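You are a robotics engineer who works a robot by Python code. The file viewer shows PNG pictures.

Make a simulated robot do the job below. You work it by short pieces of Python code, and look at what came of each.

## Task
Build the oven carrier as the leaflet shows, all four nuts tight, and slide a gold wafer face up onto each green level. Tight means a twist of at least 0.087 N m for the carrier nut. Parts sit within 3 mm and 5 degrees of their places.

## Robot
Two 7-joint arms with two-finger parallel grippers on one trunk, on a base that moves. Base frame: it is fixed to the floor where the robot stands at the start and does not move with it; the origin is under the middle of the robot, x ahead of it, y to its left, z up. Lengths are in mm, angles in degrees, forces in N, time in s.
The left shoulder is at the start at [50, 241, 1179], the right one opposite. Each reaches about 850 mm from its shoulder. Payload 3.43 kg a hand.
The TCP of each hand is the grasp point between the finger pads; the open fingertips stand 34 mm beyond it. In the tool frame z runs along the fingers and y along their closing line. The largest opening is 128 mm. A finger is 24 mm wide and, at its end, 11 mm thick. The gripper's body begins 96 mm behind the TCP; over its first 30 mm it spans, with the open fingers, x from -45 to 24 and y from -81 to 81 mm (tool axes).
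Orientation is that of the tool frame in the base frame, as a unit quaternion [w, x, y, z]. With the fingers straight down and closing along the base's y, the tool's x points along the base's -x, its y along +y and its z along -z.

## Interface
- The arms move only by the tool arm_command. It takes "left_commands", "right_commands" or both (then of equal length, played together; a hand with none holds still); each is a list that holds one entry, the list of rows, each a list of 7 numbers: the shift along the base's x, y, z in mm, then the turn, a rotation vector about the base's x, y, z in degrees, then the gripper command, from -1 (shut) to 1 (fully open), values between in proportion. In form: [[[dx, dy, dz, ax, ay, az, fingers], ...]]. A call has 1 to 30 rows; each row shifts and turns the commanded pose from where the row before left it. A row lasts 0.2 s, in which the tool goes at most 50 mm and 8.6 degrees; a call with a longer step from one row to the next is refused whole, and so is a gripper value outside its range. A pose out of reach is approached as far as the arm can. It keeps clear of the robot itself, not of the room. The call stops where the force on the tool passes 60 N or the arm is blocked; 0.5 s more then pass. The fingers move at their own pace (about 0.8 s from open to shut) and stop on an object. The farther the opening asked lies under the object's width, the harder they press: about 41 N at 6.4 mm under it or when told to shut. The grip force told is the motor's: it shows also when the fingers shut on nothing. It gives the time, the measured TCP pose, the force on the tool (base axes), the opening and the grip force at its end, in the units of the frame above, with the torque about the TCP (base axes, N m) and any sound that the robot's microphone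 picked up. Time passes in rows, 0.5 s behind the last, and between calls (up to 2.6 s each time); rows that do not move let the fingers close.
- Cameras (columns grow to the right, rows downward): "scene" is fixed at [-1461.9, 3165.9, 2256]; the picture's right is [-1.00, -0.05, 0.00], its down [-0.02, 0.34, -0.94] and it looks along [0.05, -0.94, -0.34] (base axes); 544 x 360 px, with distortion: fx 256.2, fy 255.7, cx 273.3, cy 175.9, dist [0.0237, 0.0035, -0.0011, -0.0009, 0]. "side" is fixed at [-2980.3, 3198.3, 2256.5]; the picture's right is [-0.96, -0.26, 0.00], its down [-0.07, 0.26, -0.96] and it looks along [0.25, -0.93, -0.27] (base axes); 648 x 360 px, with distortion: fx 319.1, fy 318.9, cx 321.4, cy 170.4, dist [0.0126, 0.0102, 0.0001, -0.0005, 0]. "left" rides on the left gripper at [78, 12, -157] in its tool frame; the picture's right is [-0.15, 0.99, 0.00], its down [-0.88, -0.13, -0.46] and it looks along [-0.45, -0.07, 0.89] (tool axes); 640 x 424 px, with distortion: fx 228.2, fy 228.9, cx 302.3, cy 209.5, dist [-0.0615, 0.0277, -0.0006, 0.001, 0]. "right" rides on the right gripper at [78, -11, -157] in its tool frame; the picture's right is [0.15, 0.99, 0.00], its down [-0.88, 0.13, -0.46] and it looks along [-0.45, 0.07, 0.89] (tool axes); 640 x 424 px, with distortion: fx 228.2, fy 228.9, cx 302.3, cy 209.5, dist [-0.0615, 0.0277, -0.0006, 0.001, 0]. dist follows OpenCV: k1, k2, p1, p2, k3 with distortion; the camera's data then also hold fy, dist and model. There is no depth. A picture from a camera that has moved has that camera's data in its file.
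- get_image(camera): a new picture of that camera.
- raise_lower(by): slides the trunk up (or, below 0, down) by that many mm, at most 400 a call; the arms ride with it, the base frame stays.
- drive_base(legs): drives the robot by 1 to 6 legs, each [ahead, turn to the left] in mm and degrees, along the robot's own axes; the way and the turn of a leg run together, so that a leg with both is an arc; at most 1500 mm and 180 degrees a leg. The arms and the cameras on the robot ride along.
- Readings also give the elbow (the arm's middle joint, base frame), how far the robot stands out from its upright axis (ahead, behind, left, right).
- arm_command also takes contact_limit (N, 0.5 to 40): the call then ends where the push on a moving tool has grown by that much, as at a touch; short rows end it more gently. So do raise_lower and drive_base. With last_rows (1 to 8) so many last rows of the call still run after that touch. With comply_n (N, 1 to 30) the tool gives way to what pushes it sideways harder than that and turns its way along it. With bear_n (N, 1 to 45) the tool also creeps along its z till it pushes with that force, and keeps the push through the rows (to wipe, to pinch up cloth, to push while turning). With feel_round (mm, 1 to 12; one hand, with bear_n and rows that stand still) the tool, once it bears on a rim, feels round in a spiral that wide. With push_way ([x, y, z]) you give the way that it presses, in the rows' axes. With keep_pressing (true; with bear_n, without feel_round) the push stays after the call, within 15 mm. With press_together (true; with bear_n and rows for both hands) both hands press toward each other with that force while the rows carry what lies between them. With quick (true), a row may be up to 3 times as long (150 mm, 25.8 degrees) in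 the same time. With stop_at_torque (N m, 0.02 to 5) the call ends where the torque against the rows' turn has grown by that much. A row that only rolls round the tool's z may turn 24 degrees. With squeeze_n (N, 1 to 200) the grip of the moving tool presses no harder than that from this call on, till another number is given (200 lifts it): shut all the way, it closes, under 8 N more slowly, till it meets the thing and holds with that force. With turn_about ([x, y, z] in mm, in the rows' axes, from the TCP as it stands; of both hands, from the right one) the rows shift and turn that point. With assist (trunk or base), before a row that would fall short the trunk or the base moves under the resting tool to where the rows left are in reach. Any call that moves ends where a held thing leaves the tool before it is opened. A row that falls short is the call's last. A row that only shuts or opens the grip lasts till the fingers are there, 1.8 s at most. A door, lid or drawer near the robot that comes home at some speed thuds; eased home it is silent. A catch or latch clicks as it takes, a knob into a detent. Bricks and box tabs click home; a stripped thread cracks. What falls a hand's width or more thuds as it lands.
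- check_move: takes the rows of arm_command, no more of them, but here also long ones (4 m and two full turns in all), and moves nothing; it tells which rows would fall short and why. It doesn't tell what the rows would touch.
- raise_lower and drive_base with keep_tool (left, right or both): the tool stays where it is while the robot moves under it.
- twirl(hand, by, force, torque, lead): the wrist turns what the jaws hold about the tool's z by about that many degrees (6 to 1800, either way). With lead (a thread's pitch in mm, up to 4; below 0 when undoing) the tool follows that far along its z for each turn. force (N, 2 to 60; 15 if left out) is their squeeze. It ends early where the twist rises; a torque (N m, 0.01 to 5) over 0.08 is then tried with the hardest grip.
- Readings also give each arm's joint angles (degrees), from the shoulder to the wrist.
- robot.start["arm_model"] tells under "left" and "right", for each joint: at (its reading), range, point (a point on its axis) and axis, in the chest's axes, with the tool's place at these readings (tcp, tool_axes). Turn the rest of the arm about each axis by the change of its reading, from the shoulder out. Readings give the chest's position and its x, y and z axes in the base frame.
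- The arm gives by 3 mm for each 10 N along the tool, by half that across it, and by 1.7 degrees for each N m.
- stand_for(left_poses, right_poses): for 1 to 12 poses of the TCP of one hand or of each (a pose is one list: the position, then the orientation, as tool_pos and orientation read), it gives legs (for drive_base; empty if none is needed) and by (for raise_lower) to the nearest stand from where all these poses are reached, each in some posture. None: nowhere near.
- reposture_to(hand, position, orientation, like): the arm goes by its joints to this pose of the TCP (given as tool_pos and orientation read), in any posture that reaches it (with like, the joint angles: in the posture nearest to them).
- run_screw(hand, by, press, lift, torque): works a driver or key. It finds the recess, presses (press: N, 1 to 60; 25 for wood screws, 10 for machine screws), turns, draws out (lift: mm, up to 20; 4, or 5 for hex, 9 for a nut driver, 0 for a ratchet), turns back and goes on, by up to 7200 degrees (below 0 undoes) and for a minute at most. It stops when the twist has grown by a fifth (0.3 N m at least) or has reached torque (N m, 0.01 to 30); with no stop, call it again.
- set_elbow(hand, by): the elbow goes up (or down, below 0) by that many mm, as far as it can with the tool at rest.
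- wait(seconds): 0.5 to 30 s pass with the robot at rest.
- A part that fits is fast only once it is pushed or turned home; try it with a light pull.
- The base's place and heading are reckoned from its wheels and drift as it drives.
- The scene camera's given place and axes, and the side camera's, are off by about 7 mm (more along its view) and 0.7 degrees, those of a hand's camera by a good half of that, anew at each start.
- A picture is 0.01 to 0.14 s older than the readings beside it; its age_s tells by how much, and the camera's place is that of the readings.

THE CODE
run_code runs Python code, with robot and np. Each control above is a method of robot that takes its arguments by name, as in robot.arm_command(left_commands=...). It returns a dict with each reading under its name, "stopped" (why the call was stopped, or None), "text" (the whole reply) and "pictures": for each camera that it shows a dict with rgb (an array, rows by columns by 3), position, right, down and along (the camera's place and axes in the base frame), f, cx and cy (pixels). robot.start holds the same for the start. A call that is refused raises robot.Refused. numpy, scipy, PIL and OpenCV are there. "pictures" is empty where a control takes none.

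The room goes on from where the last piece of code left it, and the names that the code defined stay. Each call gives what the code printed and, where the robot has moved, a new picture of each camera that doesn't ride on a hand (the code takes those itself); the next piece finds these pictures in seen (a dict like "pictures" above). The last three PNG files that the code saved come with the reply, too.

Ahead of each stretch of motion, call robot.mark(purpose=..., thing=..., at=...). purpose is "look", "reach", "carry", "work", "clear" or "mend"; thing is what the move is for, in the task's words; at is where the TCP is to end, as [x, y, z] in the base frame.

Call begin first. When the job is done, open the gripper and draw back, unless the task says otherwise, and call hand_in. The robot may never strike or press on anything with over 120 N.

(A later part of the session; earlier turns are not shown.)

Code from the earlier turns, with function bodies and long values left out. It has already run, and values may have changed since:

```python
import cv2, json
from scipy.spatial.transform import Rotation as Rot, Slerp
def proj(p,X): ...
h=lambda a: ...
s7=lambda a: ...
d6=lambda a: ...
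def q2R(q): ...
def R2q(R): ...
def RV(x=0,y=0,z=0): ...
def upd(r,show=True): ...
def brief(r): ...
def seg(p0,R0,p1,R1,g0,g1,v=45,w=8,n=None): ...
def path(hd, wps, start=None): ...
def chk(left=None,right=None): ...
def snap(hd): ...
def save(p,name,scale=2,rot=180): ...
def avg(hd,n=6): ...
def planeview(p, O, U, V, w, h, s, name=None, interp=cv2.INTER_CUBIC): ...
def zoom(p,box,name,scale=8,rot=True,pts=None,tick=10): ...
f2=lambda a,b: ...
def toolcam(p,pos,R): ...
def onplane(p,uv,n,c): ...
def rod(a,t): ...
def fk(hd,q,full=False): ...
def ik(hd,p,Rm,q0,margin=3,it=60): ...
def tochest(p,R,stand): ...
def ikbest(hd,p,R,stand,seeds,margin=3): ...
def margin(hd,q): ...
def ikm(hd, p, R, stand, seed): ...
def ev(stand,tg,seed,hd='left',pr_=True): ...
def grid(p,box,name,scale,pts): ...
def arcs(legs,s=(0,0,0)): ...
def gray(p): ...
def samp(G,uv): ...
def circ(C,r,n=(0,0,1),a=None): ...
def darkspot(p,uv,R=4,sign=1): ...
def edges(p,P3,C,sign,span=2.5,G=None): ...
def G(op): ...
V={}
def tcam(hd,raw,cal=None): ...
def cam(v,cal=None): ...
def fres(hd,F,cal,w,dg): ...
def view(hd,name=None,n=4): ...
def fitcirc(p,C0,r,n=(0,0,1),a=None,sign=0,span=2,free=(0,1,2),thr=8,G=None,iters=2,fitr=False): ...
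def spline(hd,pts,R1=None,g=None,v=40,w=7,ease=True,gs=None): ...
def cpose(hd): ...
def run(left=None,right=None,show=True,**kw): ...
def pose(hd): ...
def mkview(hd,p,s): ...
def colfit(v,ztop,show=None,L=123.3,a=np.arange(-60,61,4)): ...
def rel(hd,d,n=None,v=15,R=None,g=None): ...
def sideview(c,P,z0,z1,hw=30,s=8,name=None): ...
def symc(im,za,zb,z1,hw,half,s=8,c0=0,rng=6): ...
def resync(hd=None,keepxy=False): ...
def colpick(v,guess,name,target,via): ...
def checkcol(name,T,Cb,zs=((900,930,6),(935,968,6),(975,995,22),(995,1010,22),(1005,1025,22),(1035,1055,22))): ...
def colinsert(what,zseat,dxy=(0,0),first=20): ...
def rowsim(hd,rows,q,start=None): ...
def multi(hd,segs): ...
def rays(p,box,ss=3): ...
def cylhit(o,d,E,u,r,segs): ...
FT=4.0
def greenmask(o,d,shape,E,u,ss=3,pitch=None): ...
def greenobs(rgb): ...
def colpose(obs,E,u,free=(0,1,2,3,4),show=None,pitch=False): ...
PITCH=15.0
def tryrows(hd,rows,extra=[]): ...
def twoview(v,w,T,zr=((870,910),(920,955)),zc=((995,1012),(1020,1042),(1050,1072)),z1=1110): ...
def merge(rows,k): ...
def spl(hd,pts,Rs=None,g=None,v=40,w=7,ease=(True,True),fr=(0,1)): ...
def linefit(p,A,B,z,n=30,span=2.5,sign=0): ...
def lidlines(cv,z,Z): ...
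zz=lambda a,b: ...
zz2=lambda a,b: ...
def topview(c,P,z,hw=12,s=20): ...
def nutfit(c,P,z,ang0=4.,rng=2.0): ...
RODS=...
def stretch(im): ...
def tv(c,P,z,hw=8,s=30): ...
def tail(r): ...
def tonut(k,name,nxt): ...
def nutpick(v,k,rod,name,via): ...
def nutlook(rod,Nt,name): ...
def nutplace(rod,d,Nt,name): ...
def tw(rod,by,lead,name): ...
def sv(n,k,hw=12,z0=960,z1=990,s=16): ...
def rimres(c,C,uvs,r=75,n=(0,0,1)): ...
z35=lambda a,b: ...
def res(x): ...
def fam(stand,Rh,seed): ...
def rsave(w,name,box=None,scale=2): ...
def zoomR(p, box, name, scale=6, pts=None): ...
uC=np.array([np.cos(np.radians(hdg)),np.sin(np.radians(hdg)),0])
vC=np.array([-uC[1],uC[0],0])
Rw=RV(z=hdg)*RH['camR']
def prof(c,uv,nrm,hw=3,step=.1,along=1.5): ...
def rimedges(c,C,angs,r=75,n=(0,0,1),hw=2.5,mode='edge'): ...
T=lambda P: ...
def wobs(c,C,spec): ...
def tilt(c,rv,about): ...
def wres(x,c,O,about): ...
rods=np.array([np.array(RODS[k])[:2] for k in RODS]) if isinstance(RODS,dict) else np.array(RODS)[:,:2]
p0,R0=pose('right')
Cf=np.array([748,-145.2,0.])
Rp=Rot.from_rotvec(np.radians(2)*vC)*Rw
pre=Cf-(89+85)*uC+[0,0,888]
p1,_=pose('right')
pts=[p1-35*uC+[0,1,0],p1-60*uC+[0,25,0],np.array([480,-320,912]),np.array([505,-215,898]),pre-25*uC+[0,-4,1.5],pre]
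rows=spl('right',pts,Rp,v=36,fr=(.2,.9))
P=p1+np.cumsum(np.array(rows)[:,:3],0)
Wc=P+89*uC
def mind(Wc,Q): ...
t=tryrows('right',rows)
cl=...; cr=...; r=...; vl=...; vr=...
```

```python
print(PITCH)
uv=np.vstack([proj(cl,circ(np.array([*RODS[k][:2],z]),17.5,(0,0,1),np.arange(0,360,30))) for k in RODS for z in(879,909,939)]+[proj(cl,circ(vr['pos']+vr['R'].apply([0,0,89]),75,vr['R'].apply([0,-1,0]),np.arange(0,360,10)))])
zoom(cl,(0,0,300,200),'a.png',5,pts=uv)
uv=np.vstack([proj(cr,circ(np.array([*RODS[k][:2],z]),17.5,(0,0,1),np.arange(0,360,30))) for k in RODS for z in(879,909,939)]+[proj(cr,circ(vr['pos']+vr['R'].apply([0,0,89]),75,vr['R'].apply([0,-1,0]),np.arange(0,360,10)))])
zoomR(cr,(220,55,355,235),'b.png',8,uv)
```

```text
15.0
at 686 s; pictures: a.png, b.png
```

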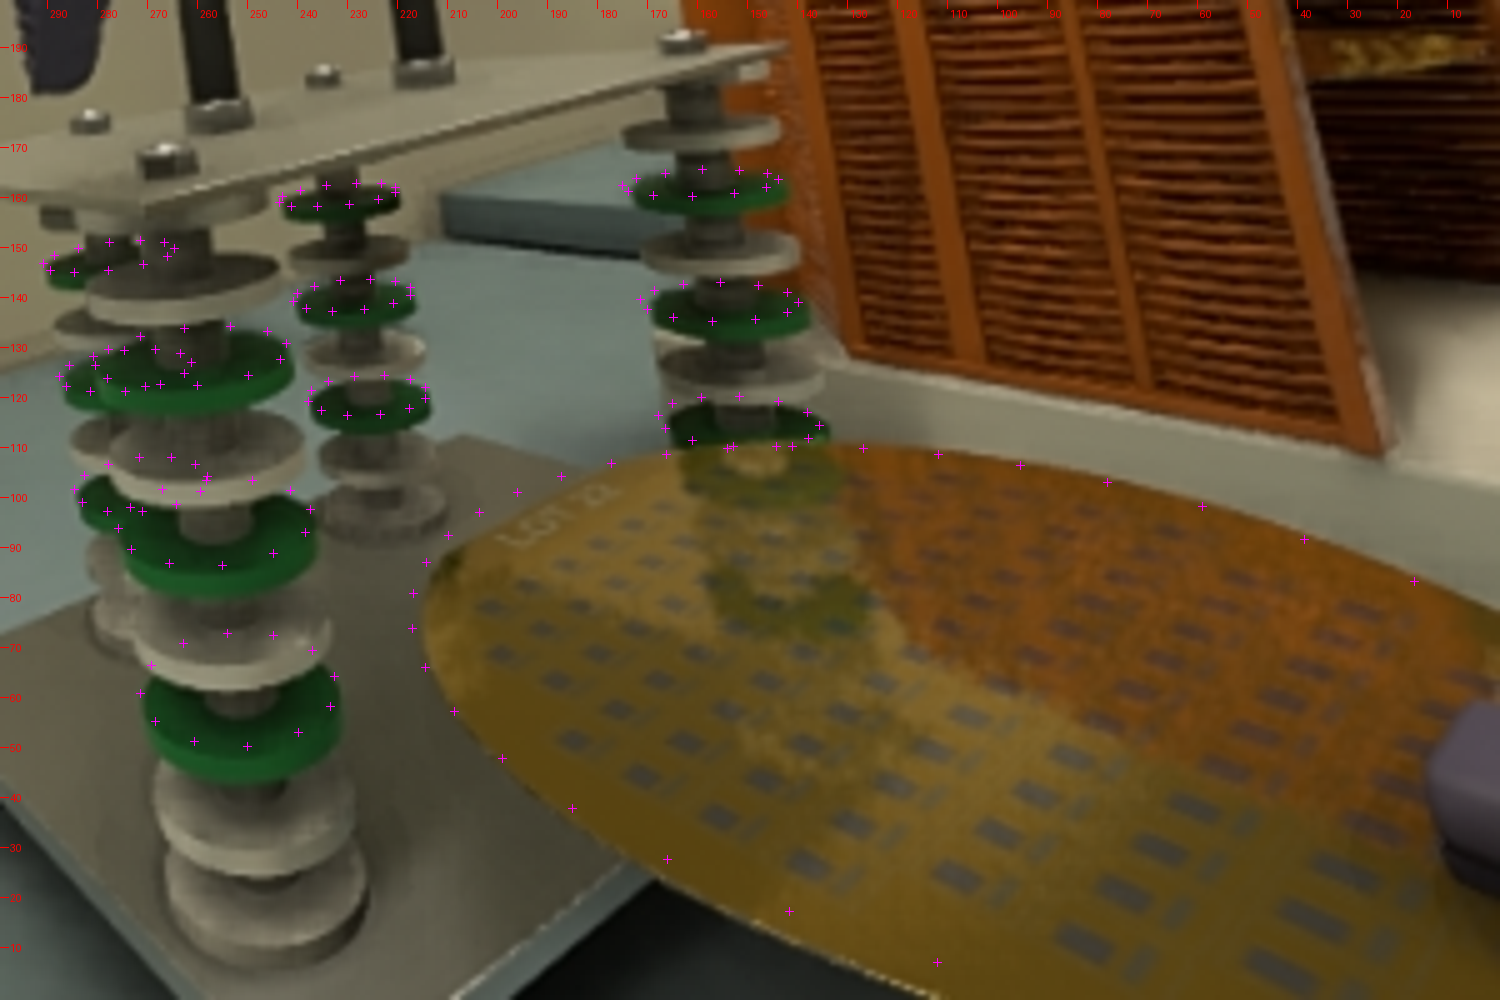

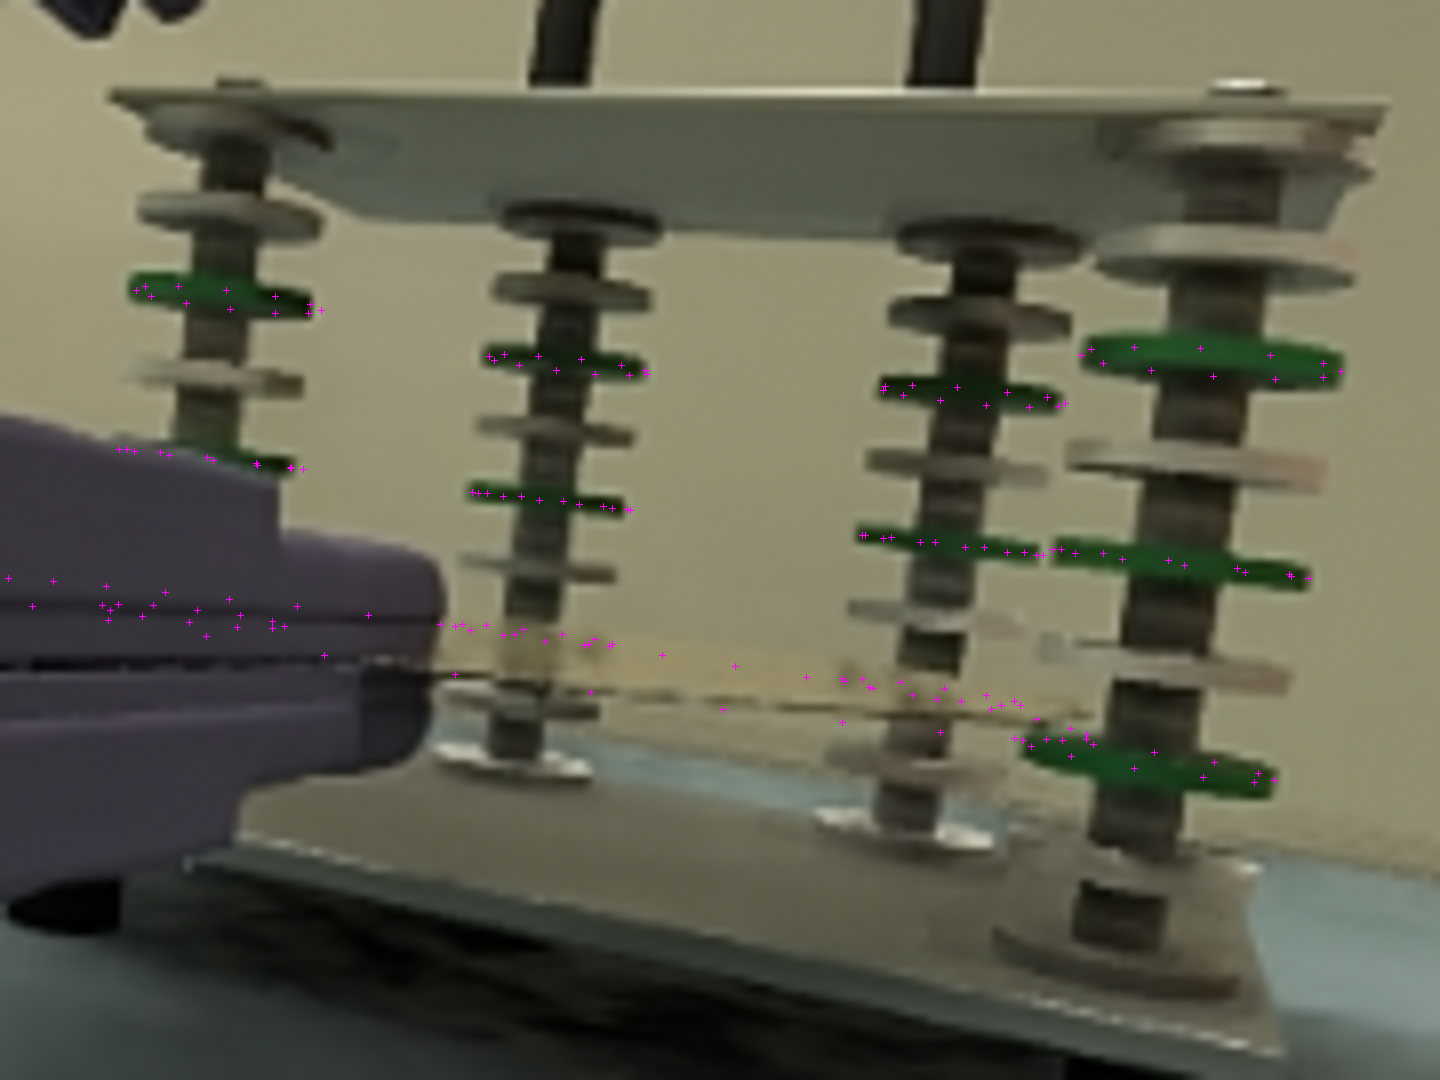

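```python
from scipy.ndimage import shift as ndshift, binary_dilation
def flobs(c,keys,rods=None):
    rods=RODS if rods is None else rods;out=[]
    for k,lv in keys:
        Cc=np.array([*rods[k][:2],877+30*lv]);uv=proj(c,np.vstack([circ(Cc+[0,0,s],17.5) for s in(-2,2)]))
        box=[int(uv[:,0].min())-5,int(uv[:,1].min())-5,int(uv[:,0].max())+7,int(uv[:,1].max())+7]
        d,sh=rays(c,box,4);T=[];idx=None
        for kk in rods:
            E=np.array([*rods[kk][:2],845.]);u=np.array([0,0,1.])
            if kk==k: idx=len(T)+2+2*lv
            T+=cylhit(c['position'],d,E,u,17.5,[(j*15,j*15+FT) for j in range(9)])+cylhit(c['position'],d,E,u,6.25,[(0.1,123.9)])
        T=np.array(T);km=T.argmin(0);hit=np.isfinite(T.min(0))
        ds=lambda m:cv2.GaussianBlur(cv2.resize(m.reshape(sh).astype(np.float32),(sh[1]//4,sh[0]//4),interpolation=cv2.INTER_AREA),(0,0),.6)
        m=ds((km==idx)&hit);oth=ds(np.isin(km%10,(2,4,6))&hit&(km!=idx))
        g=greenobs(c['rgb'][box[1]:box[3],box[0]:box[2]]);w=binary_dilation(m>.3,iterations=4)*1.
        f=lambda x:(cv2.GaussianBlur((ndshift(m+oth,(x[1],x[0]),order=3)*x[2]-g).astype(np.float32),(0,0),.7)*w).ravel().astype(float)
        x=np.array([0,0,1.])
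        for it in range(10):
            J=np.stack([(f(x+.2*e)-f(x-.2*e))/.4 for e in np.eye(3)],1);x-=np.clip(np.linalg.lstsq(J,f(x),rcond=None)[0],-1,1)
        out.append((k,lv,proj(c,Cc)[0]+x[:2],x.round(2)))
    return out
def mvcam(c,x,about):
    q=tilt(c,x[3:6],about);q['position']=q['position']+x[:3];return q
FLo=flobs(cl,[('FL',0),('FL',1),('FL',2),('FR',1),('FR',2),('RR',0),('RR',1),('RR',2),('RL',0),('RL',1),('RL',2)])
FRo=flobs(cr,[('FL',2),('FR',0),('FR',1),('FR',2),('RR',1),('RR',2),('RL',1),('RL',2)])
for o in FLo+FRo: print(o[0],o[1],o[3])
Wc0=vr['pos']+vr['R'].apply([0,0,89]);Wn0=vr['R'].apply([0,-1,0])
El=rimedges(cl,Wc0,np.arange(0,360,6),n=Wn0,hw=5)
print([(int(a),round(float(o),1),int(q)) for a,_,o,q in El])
zoom(cl,(0,0,230,130),'a.png',6,pts=[e[1] for e in El])
Er=rimedges(cr,Wc0+[0,0,1],np.arange(204,275,4),n=Wn0,hw=4.5,mode='dark')
print([(int(a),round(float(o),1),int(q)) for a,_,o,q in Er])
zoomR(cr,(285,85,325,200),'b.png',12,[e[1] for e in Er])
im=stretch(cr['rgb'][85:200,285:325]) if False else None
zoomR(cr,(285,85,325,200),'c.png',12)
```

```text
FL 0 [-0.68 -2.82  1.  ]
FL 1 [-0.6  -2.02  0.98]
FL 2 [-0.28 -1.45  0.92]
FR 1 [-2.09 -1.05  0.8 ]
FR 2 [-2.13 -0.85  0.8 ]
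RR 0 [-0.49 -1.12  0.84]
RR 1 [-0.61 -0.94  0.81]
RR 2 [-0.58 -1.08  0.56]
RL 0 [-0.75 -1.91  0.94]
RL 1 [-1.16 -1.16  0.98]
RL 2 [-0.17 -1.22  0.48]
FL 2 [-2.05  1.03  0.79]
FR 0 [-0.97 -0.2   0.87]
FR 1 [-1.51  0.1   0.97]
FR 2 [-2.1  -0.3   0.85]
RR 1 [-1.29 -0.26  0.84]
RR 2 [-1.78  0.38  0.65]
RL 1 [-1.33  0.63  0.85]
RL 2 [-1.62  0.41  0.52]
code107:18: RuntimeWarning: invalid value encountered in scalar divide
  g=np.linalg.norm(o[10:]-o[:-10],axis=1);sm=s[5:-5];k=np.argmax(g);w=np.clip(g-.6*g[k],0,None);off=(w*sm).sum()/w.sum();q=g[k]
[(0, 3.7, 12), (6, 4.1, 15), (12, 3.9, 15), (18, -1.7, 30), (24, 2.4, 39), (30, 2.3, 32), (36, 2.2, 22), (42, 2.3, 11), (48, 2.2, 12), (54, 1.7, 21), (60, 1.2, 26), (66, 0.8, 19), (72, -0.0, 13), (78, -0.5, 12), (84, -1.7, 13), (90, -2.2, 14), (96, -2.7, 13), (102, -4.3, 52), (108, -3.8, 27), (114, -4.3, 18), (120, -4.4, 4), (126, -1.0, 115), (132, 4.4, 97), (138, nan, 0), (144, nan, 0), (150, nan, 0), (156, nan, 0), (162, nan, 0), (168, nan, 0), (174, nan, 0), (180, nan, 0), (186, nan, 0), (192, nan, 0), (198, nan, 0), (204, nan, 0), (210, nan, 0), (216, nan, 0), (222, nan, 0), (228, nan, 0), (234, -1.3, 63), (240, -1.1, 48), (246, -1.1, 45), (252, -1.0, 59), (258, -1.1, 49), (264, -1.0, 60), (270, -1.0, 60), (276, -1.1, 54), (282, -0.8, 68), (288, -1.2, 71), (294, -1.0, 32), (300, -0.9, 24), (306, -2.3, 30), (312, -1.3, 53), (318, -0.8, 47), (324, -1.1, 32), (330, -0.7, 25), (336, -0.2, 17), (342, 1.3, 16), (348, -0.1, 11), (354, 3.7, 12)]
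[(204, -1.7, 129), (208, -1.4, 52), (212, -0.9, 68), (216, -0.8, 75), (220, -0.3, 90), (224, -0.3, 69), (228, 0.2, 134), (232, 0.1, 81), (236, 0.4, 87), (240, 0.7, 70), (244, 1.1, 127), (248, 0.9, 84), (252, -1.2, 83), (256, -1.6, 62), (260, -1.1, 57), (264, 0.4, 75), (268, 0.4, 74), (272, -0.1, 50)]
at 686 s; pictures: a.png, b.png, c.png
```

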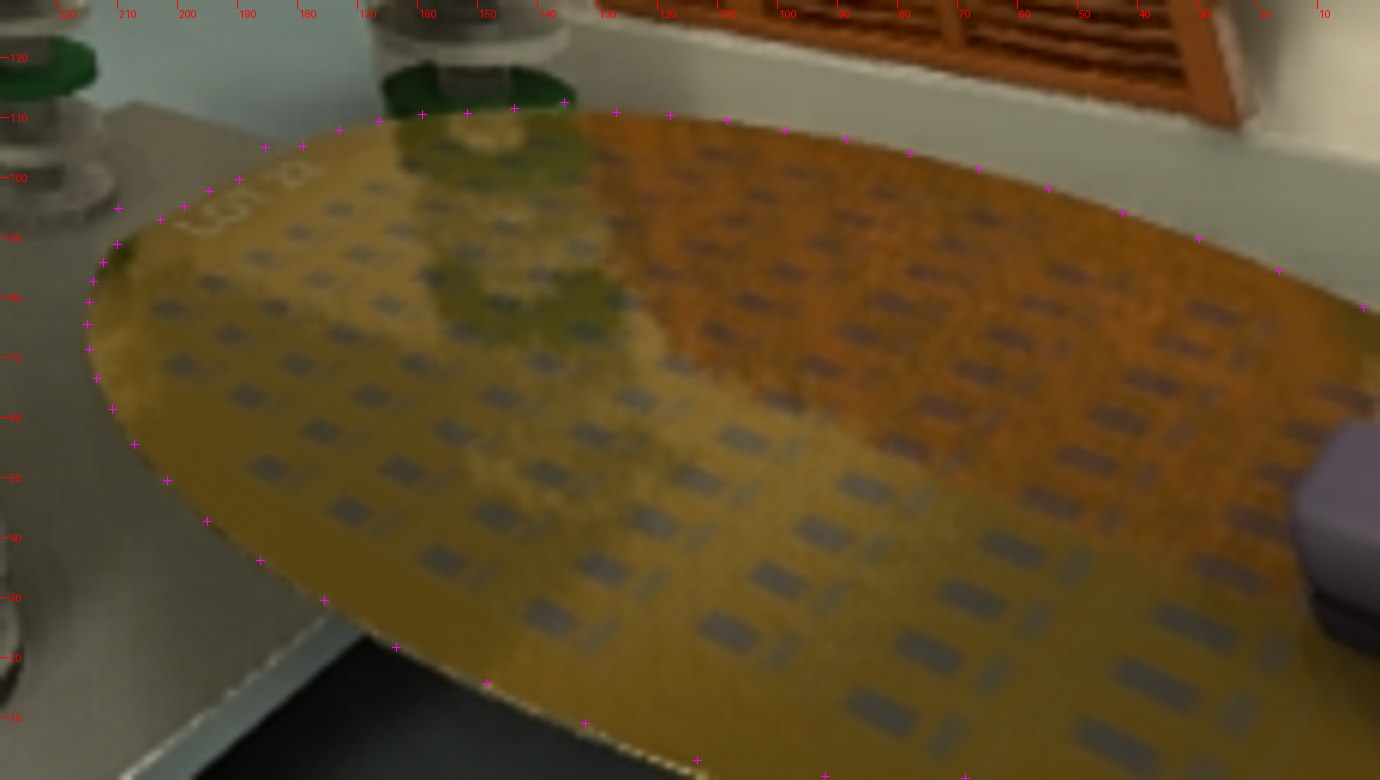

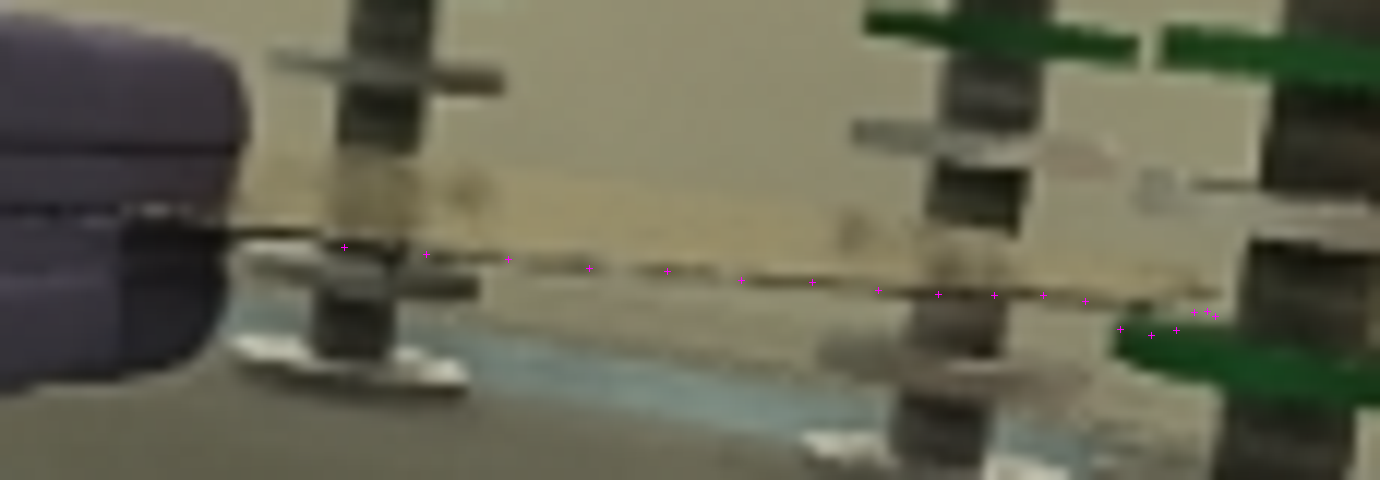

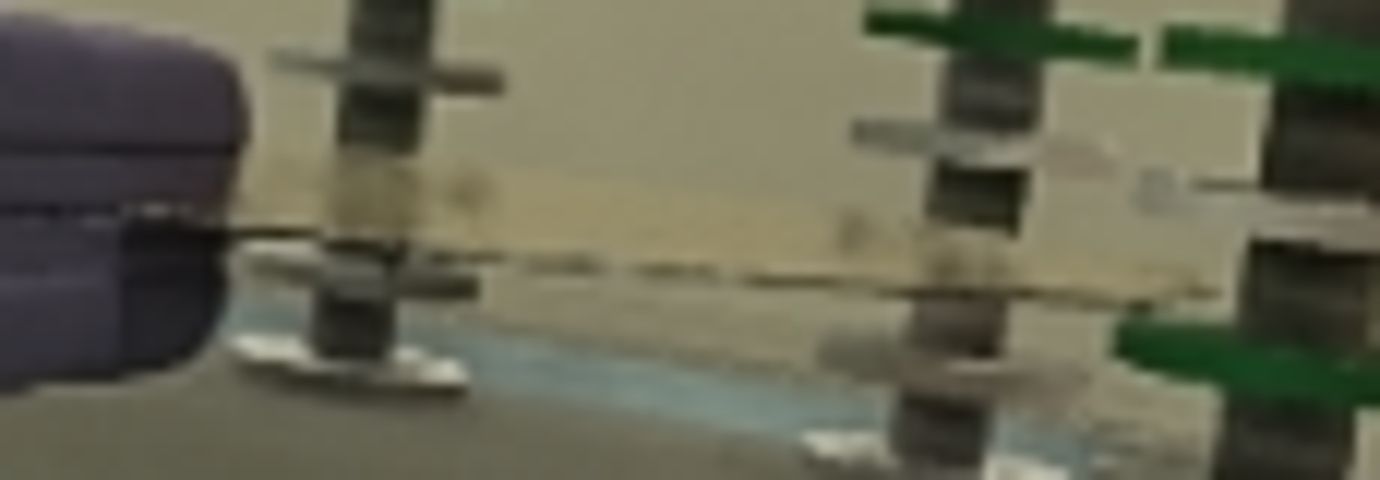

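```python
def bundle(cl,cr,FLo,FRo,WL,WR,Wc0,vl,vr,rods=None,verbose=True,wt=None):
    rods=RODS if rods is None else rods;ks=list(rods)
    def un(x):
        L=mvcam(cl,x[0:6],vl['pos']);R=mvcam(cr,x[6:12],vr['pos']);rd={k:rods[k][:2]+x[12+2*i:14+2*i] for i,k in enumerate(ks)}
        C=Wc0+x[20:23];n=np.array([0,0,1.])+uC*np.tan(np.radians(x[23]))+vC*np.tan(np.radians(x[24]));return L,R,rd,C,n/np.linalg.norm(n)
    def f(x):
        L,R,rd,C,n=un(x);o=[]
        for c,F in((L,FLo),(R,FRo)):
            for k,lv,uv,_ in F: o+=list((proj(c,[*rd[k],877+30*lv])[0]-uv)/.2)
        if len(WL): o+=list(rimres(L,C+.35*n,WL,n=n)/.3)
        for dz,P in WR:
            if len(P): o+=list(rimres(R,C+dz*n,P,n=n)/.25)
        o+=list(x[0:3]/2)+list(x[3:6]/.4)+list(x[6:9]/2)+list(x[9:12]/.4)+list(x[12:20]/.5)+list(x[20:23]/20)+list(x[23:25]/10)
        return np.array(o)
    x=np.zeros(25);x[23]=1;h=np.array([.2]*3+[.05]*3+[.2]*3+[.05]*3+[.2]*11+[.1]*2)
    for it in range(10):
        r=f(x);w=1/np.sqrt(np.sqrt(1+(r/1.5)**2));J=np.stack([(f(x+e)-f(x-e))/(2*e.max()) for e in np.diag(h)],1)
        x=x-np.linalg.lstsq(J*w[:,None],r*w,rcond=None)[0]
    cov=np.linalg.inv((J*w[:,None]).T@(J*w[:,None]));L,R,rd,C,n=un(x)
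    fm=(rd['FL']+rd['FR'])/2;rm=(rd['RL']+rd['RR'])/2
    g=np.zeros(25);g[20:22]=vC[:2]
    for k in('FL','FR'): g[12+2*ks.index(k):14+2*ks.index(k)]=-vC[:2]/2
    if verbose:
        print('camL',x[:6],'camR',x[6:12]);print('rods',x[12:20],'span',np.linalg.norm(rd['FL']-rd['FR']),'rms',np.sqrt(np.mean(r**2)))
        print('wafer',C,'nose-down',x[23],'left-down',x[24],'sd',np.sqrt(np.diag(cov))[20:])
        print('to front mid: along %.1f lateral(left+) %.2f +-%.2f | to rear mid: along %.1f lateral %.2f'%((C[:2]-fm)@uC[:2],(C[:2]-fm)@vC[:2],np.sqrt(g@cov@g),(C[:2]-rm)@uC[:2],(C[:2]-rm)@vC[:2]))
        tp=vr['pos']+x[6:9];tR=RV(*x[9:12])*vr['R'];print('TCP',tp,'wafer in tool',tR.inv().apply(C-tp),tR.inv().apply(n))
    return dict(L=L,R=R,rd=rd,C=C,n=n,x=x,r=r)
WL=[uv for a,uv,o,q in El if (28<a<98 or 230<a<338) and a!=306]
WR=[(0,[uv for a,uv,o,q in Er if 208<=a<=248])]
B=bundle(cl,cr,FLo,FRo,WL,WR,Wc0,vl,vr)
El=rimedges(B['L'],B['C']+.35*B['n'],list(range(30,118,4))+list(range(234,336,4)),n=B['n'],hw=2)
print([(int(a),round(float(o),1),int(q)) for a,_,o,q in El])
zoomR(B['R'],(285,85,325,200),'b.png',12,proj(B['R'],circ(B['C'],75,B['n'],np.arange(0,360,6))))
zoom(cl,(0,0,300,200),'a.png',5,pts=np.vstack([proj(B['L'],circ(np.array([*B['rd'][k],z]),17.5,(0,0,1),np.arange(0,360,30))) for k in('FL','FR','RR') for z in(879,909,939)]+[proj(B['L'],circ(B['C'],75,B['n']))]))
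```

```text
camL [ 2.41 -1.24  0.37 -0.02 -0.23  0.05] camR [ 3.77 -0.27 -1.68 -0.15  0.13  0.11]
rods [ 0.41  0.11 -0.37 -0.08  0.08  0.18 -0.42 -0.12] span 164.68754575598788 rms 0.7394042226392294
wafer [ 662.62 -152.61  886.3 ] nose-down 0.5144627854006975 left-down 1.1511722679965042 sd [0.94 0.8  0.44 0.22 0.19]
to front mid: along -68.8 lateral(left+) -1.06 +-0.79 | to rear mid: along -155.5 lateral -1.27
TCP [ 578.17 -158.97  887.72] wafer in tool [ 0.22 -1.67 84.69] [-0.02 -1.   -0.03]
[(30, 0.3, 33), (34, -0.0, 27), (38, -0.0, 14), (42, 0.1, 11), (46, 0.0, 12), (50, -0.0, 21), (54, -0.1, 24), (58, -0.2, 26), (62, 0.0, 20), (66, -0.1, 14), (70, -0.2, 14), (74, 0.1, 12), (78, -0.0, 12), (82, -0.2, 17), (86, 0.1, 13), (90, 0.2, 13), (94, 0.0, 13), (98, -1.0, 53), (102, -0.7, 57), (106, -0.5, 59), (110, -0.5, 42), (114, -0.6, 67), (234, nan, 0), (238, -0.0, 65), (242, 0.0, 45), (246, 0.0, 57), (250, -0.0, 49), (254, -0.0, 56), (258, -0.0, 54), (262, -0.0, 52), (266, 0.1, 57), (270, 0.0, 64), (274, 0.0, 64), (278, 0.0, 53), (282, 0.1, 66), (286, 0.0, 79), (290, -0.1, 71), (294, 0.1, 39), (298, 0.2, 26), (302, 0.1, 25), (306, 0.2, 17), (310, -0.5, 43), (314, -0.4, 54), (318, -0.2, 35), (322, 0.0, 52), (326, -0.3, 32), (330, -0.0, 47), (334, 0.2, 16)]
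at 686 s; pictures: b.png, a.png
```

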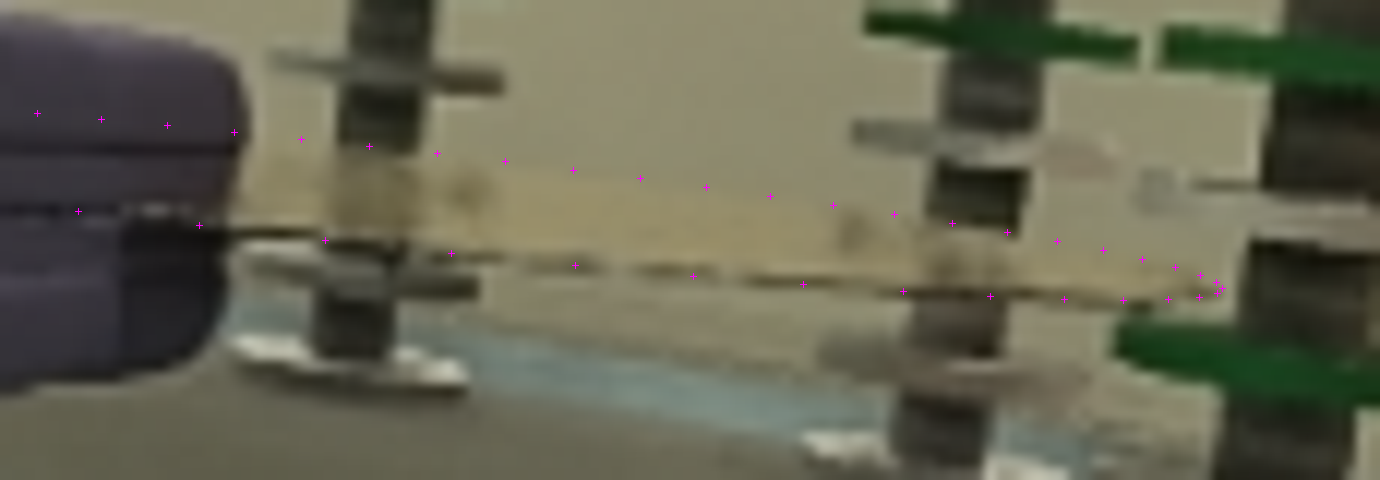

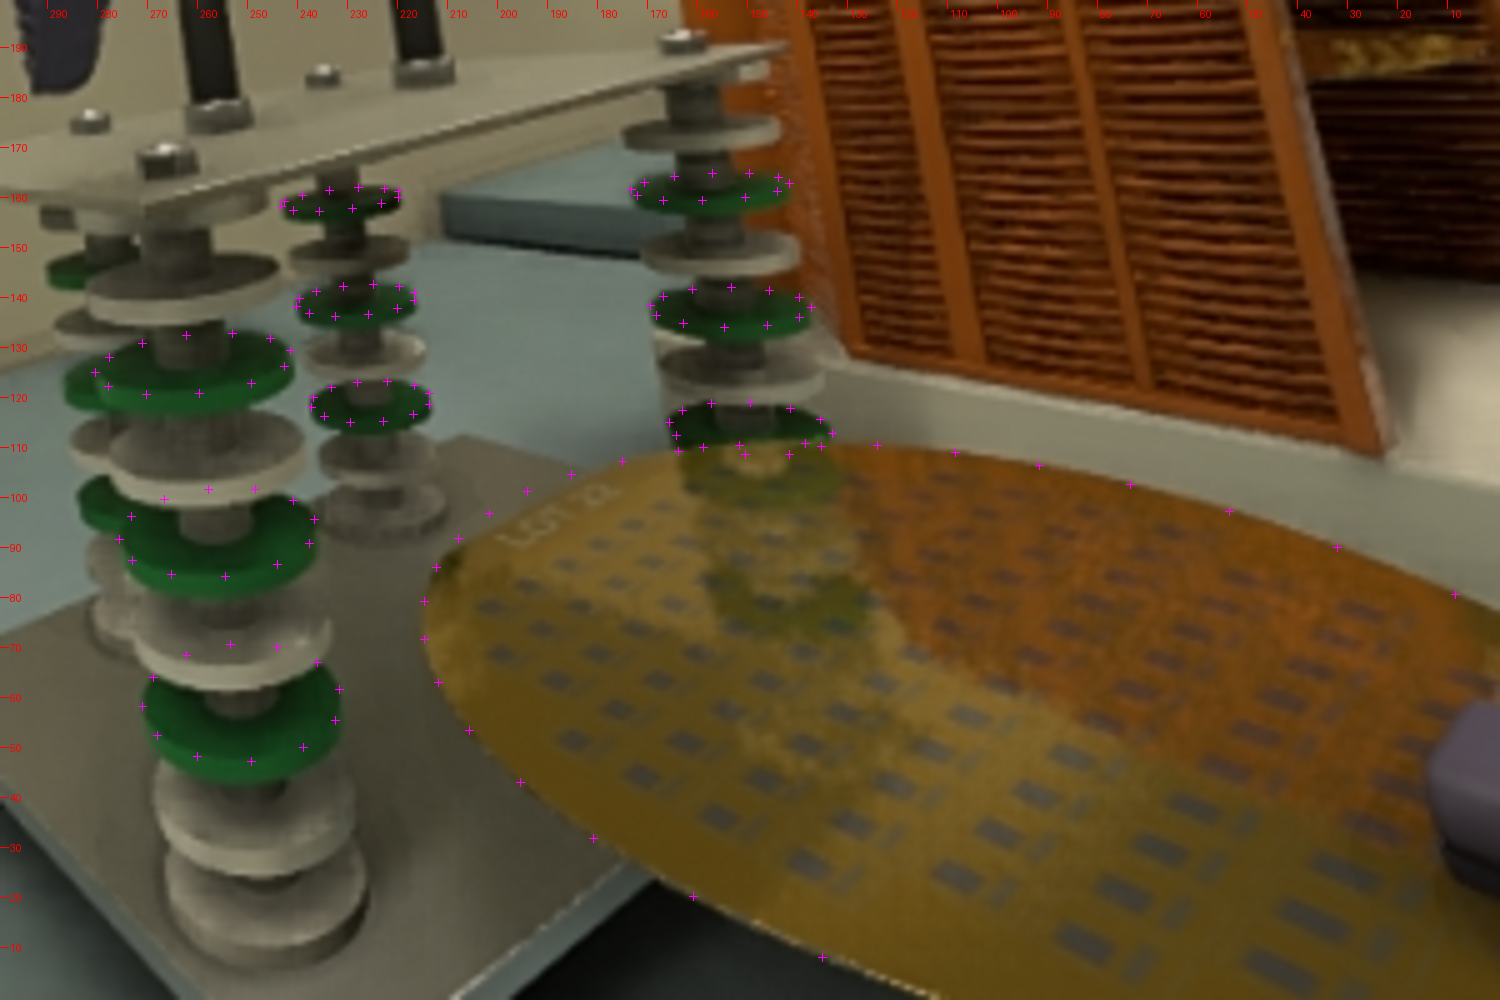

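```python
def wmove(dC,dR,Coff):
    # new TCP pose so that the wafer centre shifts by dC while the hand turns by dR about it
    p,R=pose('right');c=p+R.apply(Coff);R1=dR*R;return c+dC-R1.apply(Coff),R1
Coff=np.array([0.2,-1.7,85.5])
dR=Rot.from_rotvec(np.radians(1.15*uC+0.4*vC))
pA,RA=wmove(20*uC+1.0*vC+[0,0,-1.0],dR,Coff)
rows=path('right',[dict(p=pA,R=RA,n=2),dict(p=pA+30*uC,n=3)])
r=run(right=rows,contact_limit=3.5)
vr=view('right','r78',8); vl=view('left','l78',8); cr=cam(vr); cl=cam(vl)
zoom(cl,(0,0,300,200),'a.png',5)
zoomR(cr,(240,40,365,215),'b.png',8)
```

```text
t 688.1 stopped: None
  right [623.1, -152.5, 888.2] err [-1.17  0.71  0.6 ] [0.03 0.14 0.25] F [-1.2, 0.3, 0.0] M [0.02, 0.03, 0.0] op 0.0 gf 36.7
at 688 s; pictures: scene, side, a.png, b.png
```

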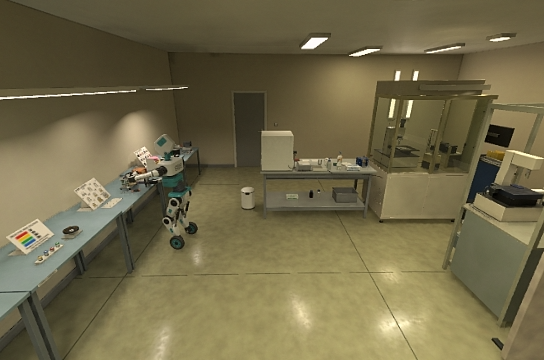

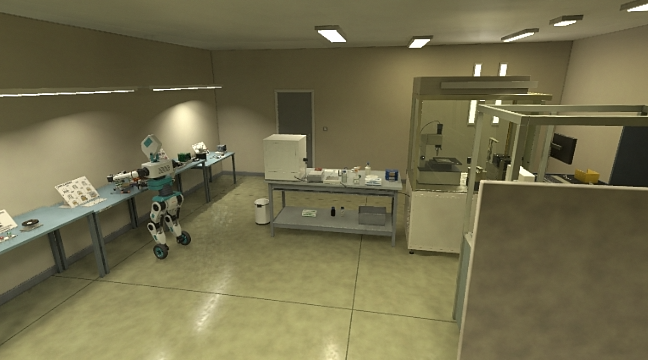

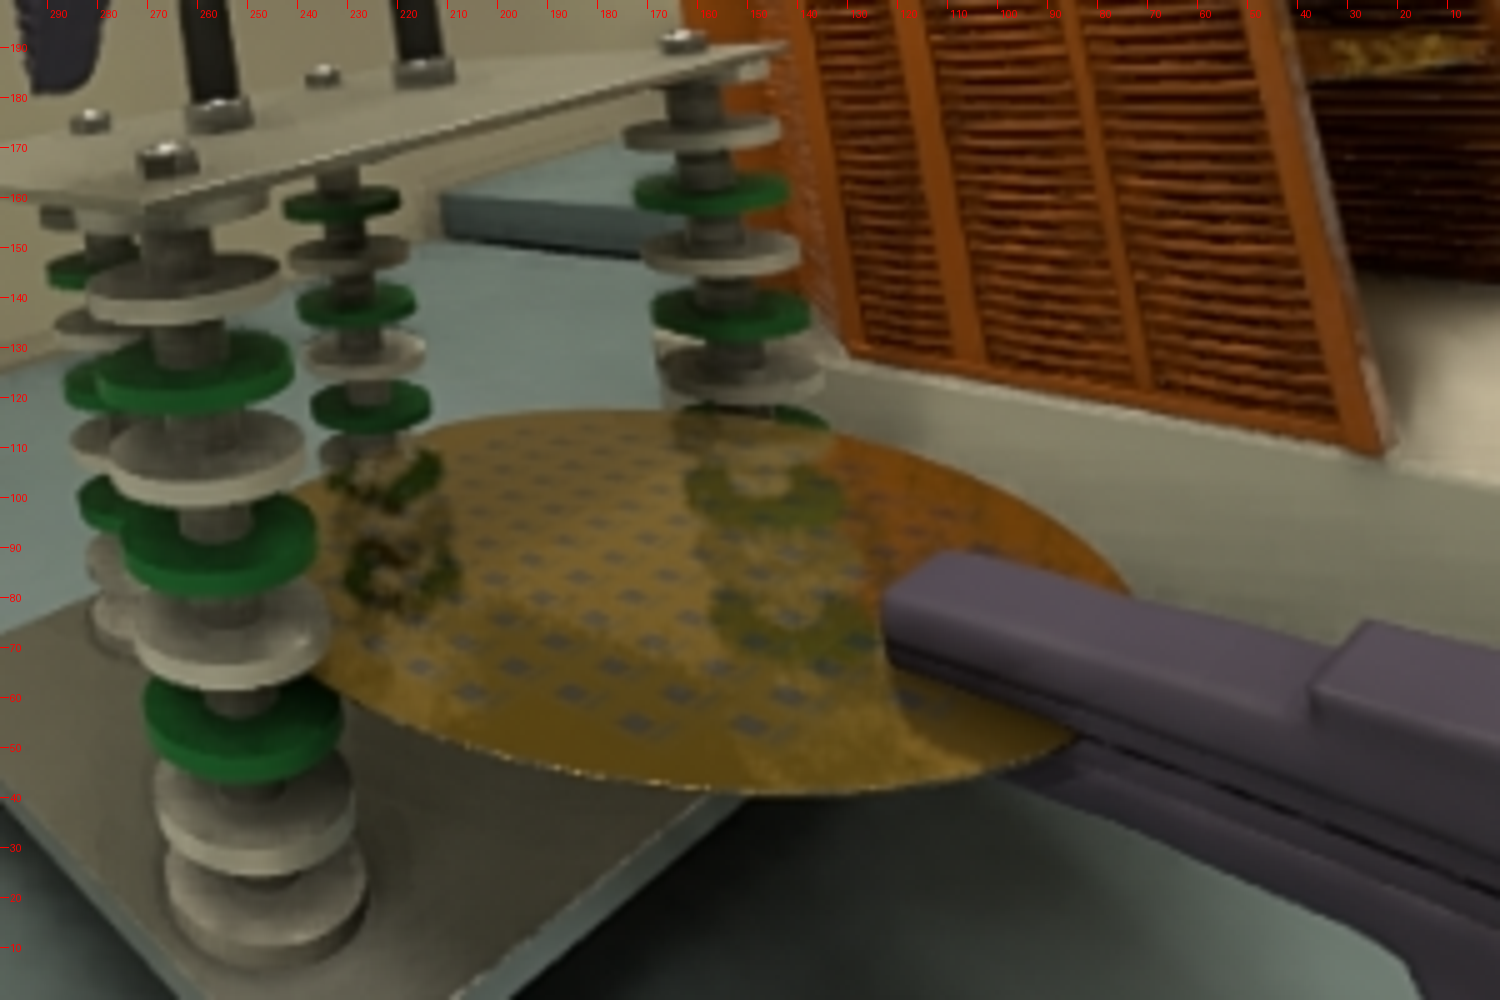

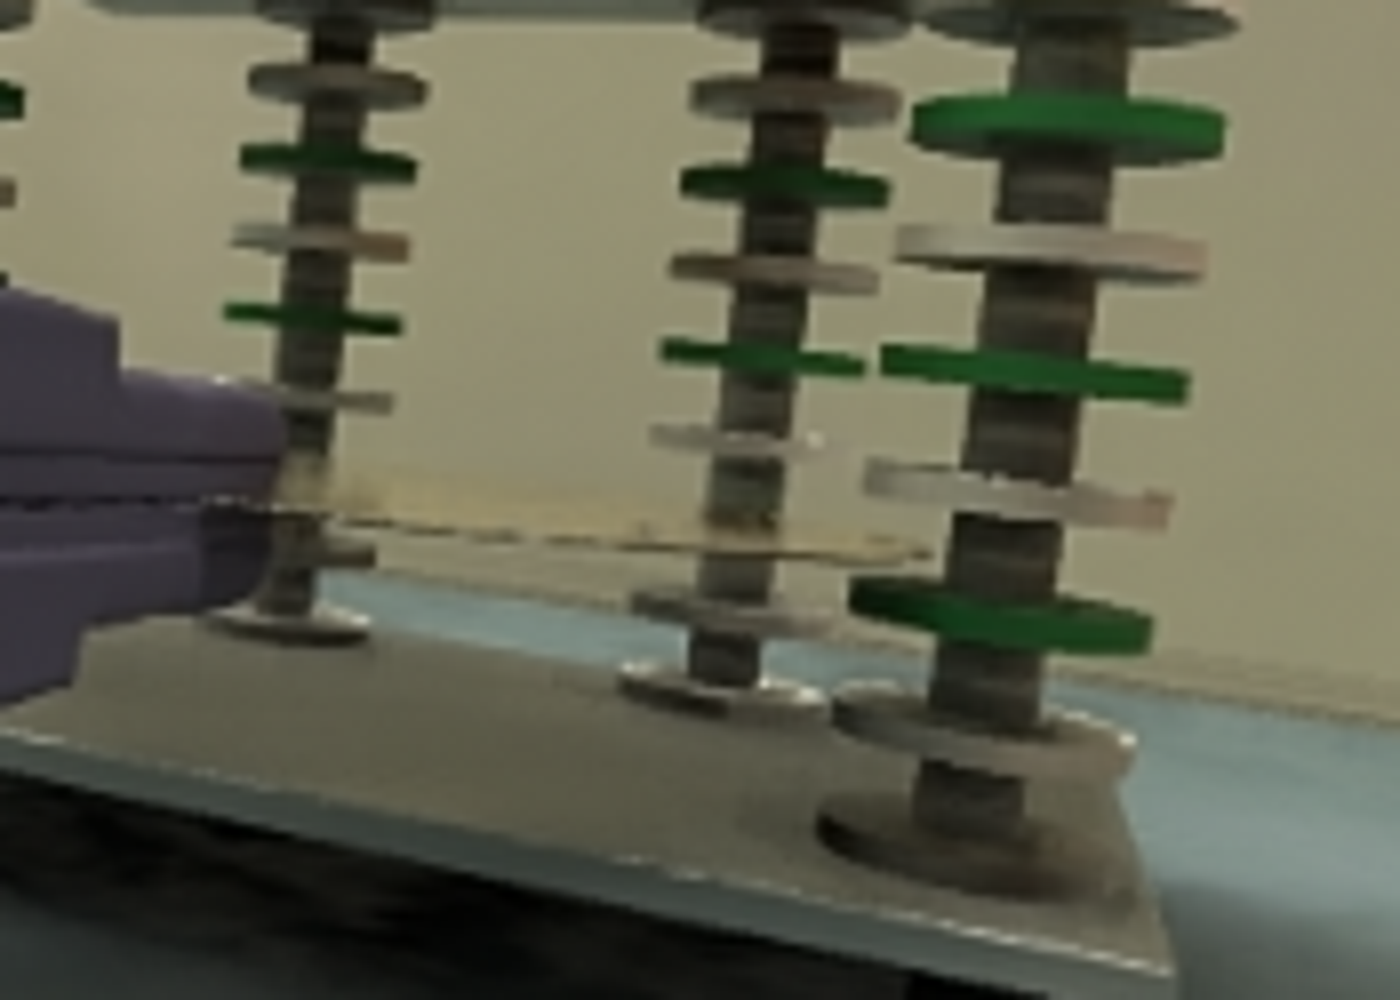

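```python
def measure(B0,Cg,ng,angL,angR,keysL,keysR,show=True):
    FLo=flobs(cl,keysL);FRo=flobs(cr,keysR)
    Bx=dict(L=mvcam(cl,B0['x'][:6],vl['pos']),C=Cg,n=ng)
    tp=vr['pos'];Cr=tp+vr['R'].apply(Coff);nr=vr['R'].apply(NT);Rr=cr
    for it,hw in enumerate((4,2,1.8)):
        El=[e for e in rimedges(Bx['L'],Bx['C']+.35*Bx['n'],angL,n=Bx['n'],hw=hw) if e[3]>8]
        Er=[e for e in rimedges(Rr,Cr,angR,n=nr,hw=2.6 if it else 3.5,mode='dark') if e[3]>25]
        Bx=bundle(cl,cr,FLo,FRo,[e[1] for e in El],[(0,[e[1] for e in Er])],Cg,vl,vr,verbose=it==2)
        Rr,Cr,nr=Bx['R'],Bx['C'],Bx['n']
    print([(int(a),round(float(o),1)) for a,_,o,q in El]);print([(int(a),round(float(o),1)) for a,_,o,q in Er])
    if show:
        zoom(cl,(40,0,300,170),'a.png',5,pts=proj(Bx['L'],circ(Bx['C'],75,Bx['n'],np.arange(0,360,6))))
        zoomR(Bx['R'],(280,65,330,200),'b.png',11,np.vstack([proj(Bx['R'],circ(Bx['C'],75,Bx['n'],np.arange(0,360,12)))]))
    return Bx
tR=RV(*B['x'][9:12])*V['r77']['R'];NT=tR.inv().apply(B['n']);print(NT)
kL=[('FL',0),('FL',1),('FL',2),('FR',1),('FR',2),('RR',0),('RR',1),('RR',2),('RL',0),('RL',1),('RL',2)]
kR=[('FL',2),('FR',0),('FR',1),('FR',2),('RR',1),('RR',2),('RL',1),('RL',2)]
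B2=measure(B,B['C']+50*uC+vC+[0,0,-1],dR.apply(B['n']),list(range(104,170,4))+list(range(212,262,4))+list(range(296,326,4)),range(208,258,3),kL,kR)
```

```text
[-0.02 -1.   -0.03]
camL [ 2.82 -1.69  0.32  0.   -0.21  0.1 ] camR [ 5.47 -1.26 -1.16 -0.24  0.13 -0.08]
rods [ 0.23  0.34 -0.49 -0.19  0.18 -0.06 -0.31  0.09] span 164.23802189495976 rms 0.8525019811268484
wafer [ 712.41 -148.07  884.68] nose-down 1.2437819265104584 left-down 0.15828312075079912 sd [0.51 0.65 0.32 0.12 0.16]
to front mid: along -18.9 lateral(left+) -0.12 +-0.60 | to rear mid: along -105.4 lateral -0.42
TCP [ 628.57 -153.76  887.04] wafer in tool [ 0.67 -1.6  84.04] [-0.02 -1.   -0.03]
[(104, 0.2), (108, -0.1), (112, -0.2), (116, -0.2), (120, -0.2), (124, 0.1), (128, 0.4), (132, 0.2), (136, 0.3), (140, -0.4), (144, -0.2), (148, -0.4), (152, -0.0), (156, 0.3), (160, 0.1), (164, 0.3), (168, -0.2), (212, -0.2), (216, 0.0), (220, -0.0), (224, 0.0), (228, 0.1), (232, -0.0), (236, 0.1), (240, -0.0), (244, 0.1), (248, -0.1), (252, 0.1), (256, 0.1), (260, 0.0), (296, -0.9), (300, 0.1), (304, 0.2), (308, 0.2), (312, 0.1), (316, 0.0), (320, -0.2), (324, -0.1)]
[(208, 0.1), (211, -0.2), (214, -0.3), (217, -0.1), (220, 0.1), (223, 0.2), (226, 0.1), (229, 0.3), (232, -0.2), (235, -0.2), (238, 0.1), (241, 0.3), (244, 0.3), (247, -0.1), (250, -0.2), (253, -0.2), (256, 0.1)]
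at 688 s; pictures: a.png, b.png
```

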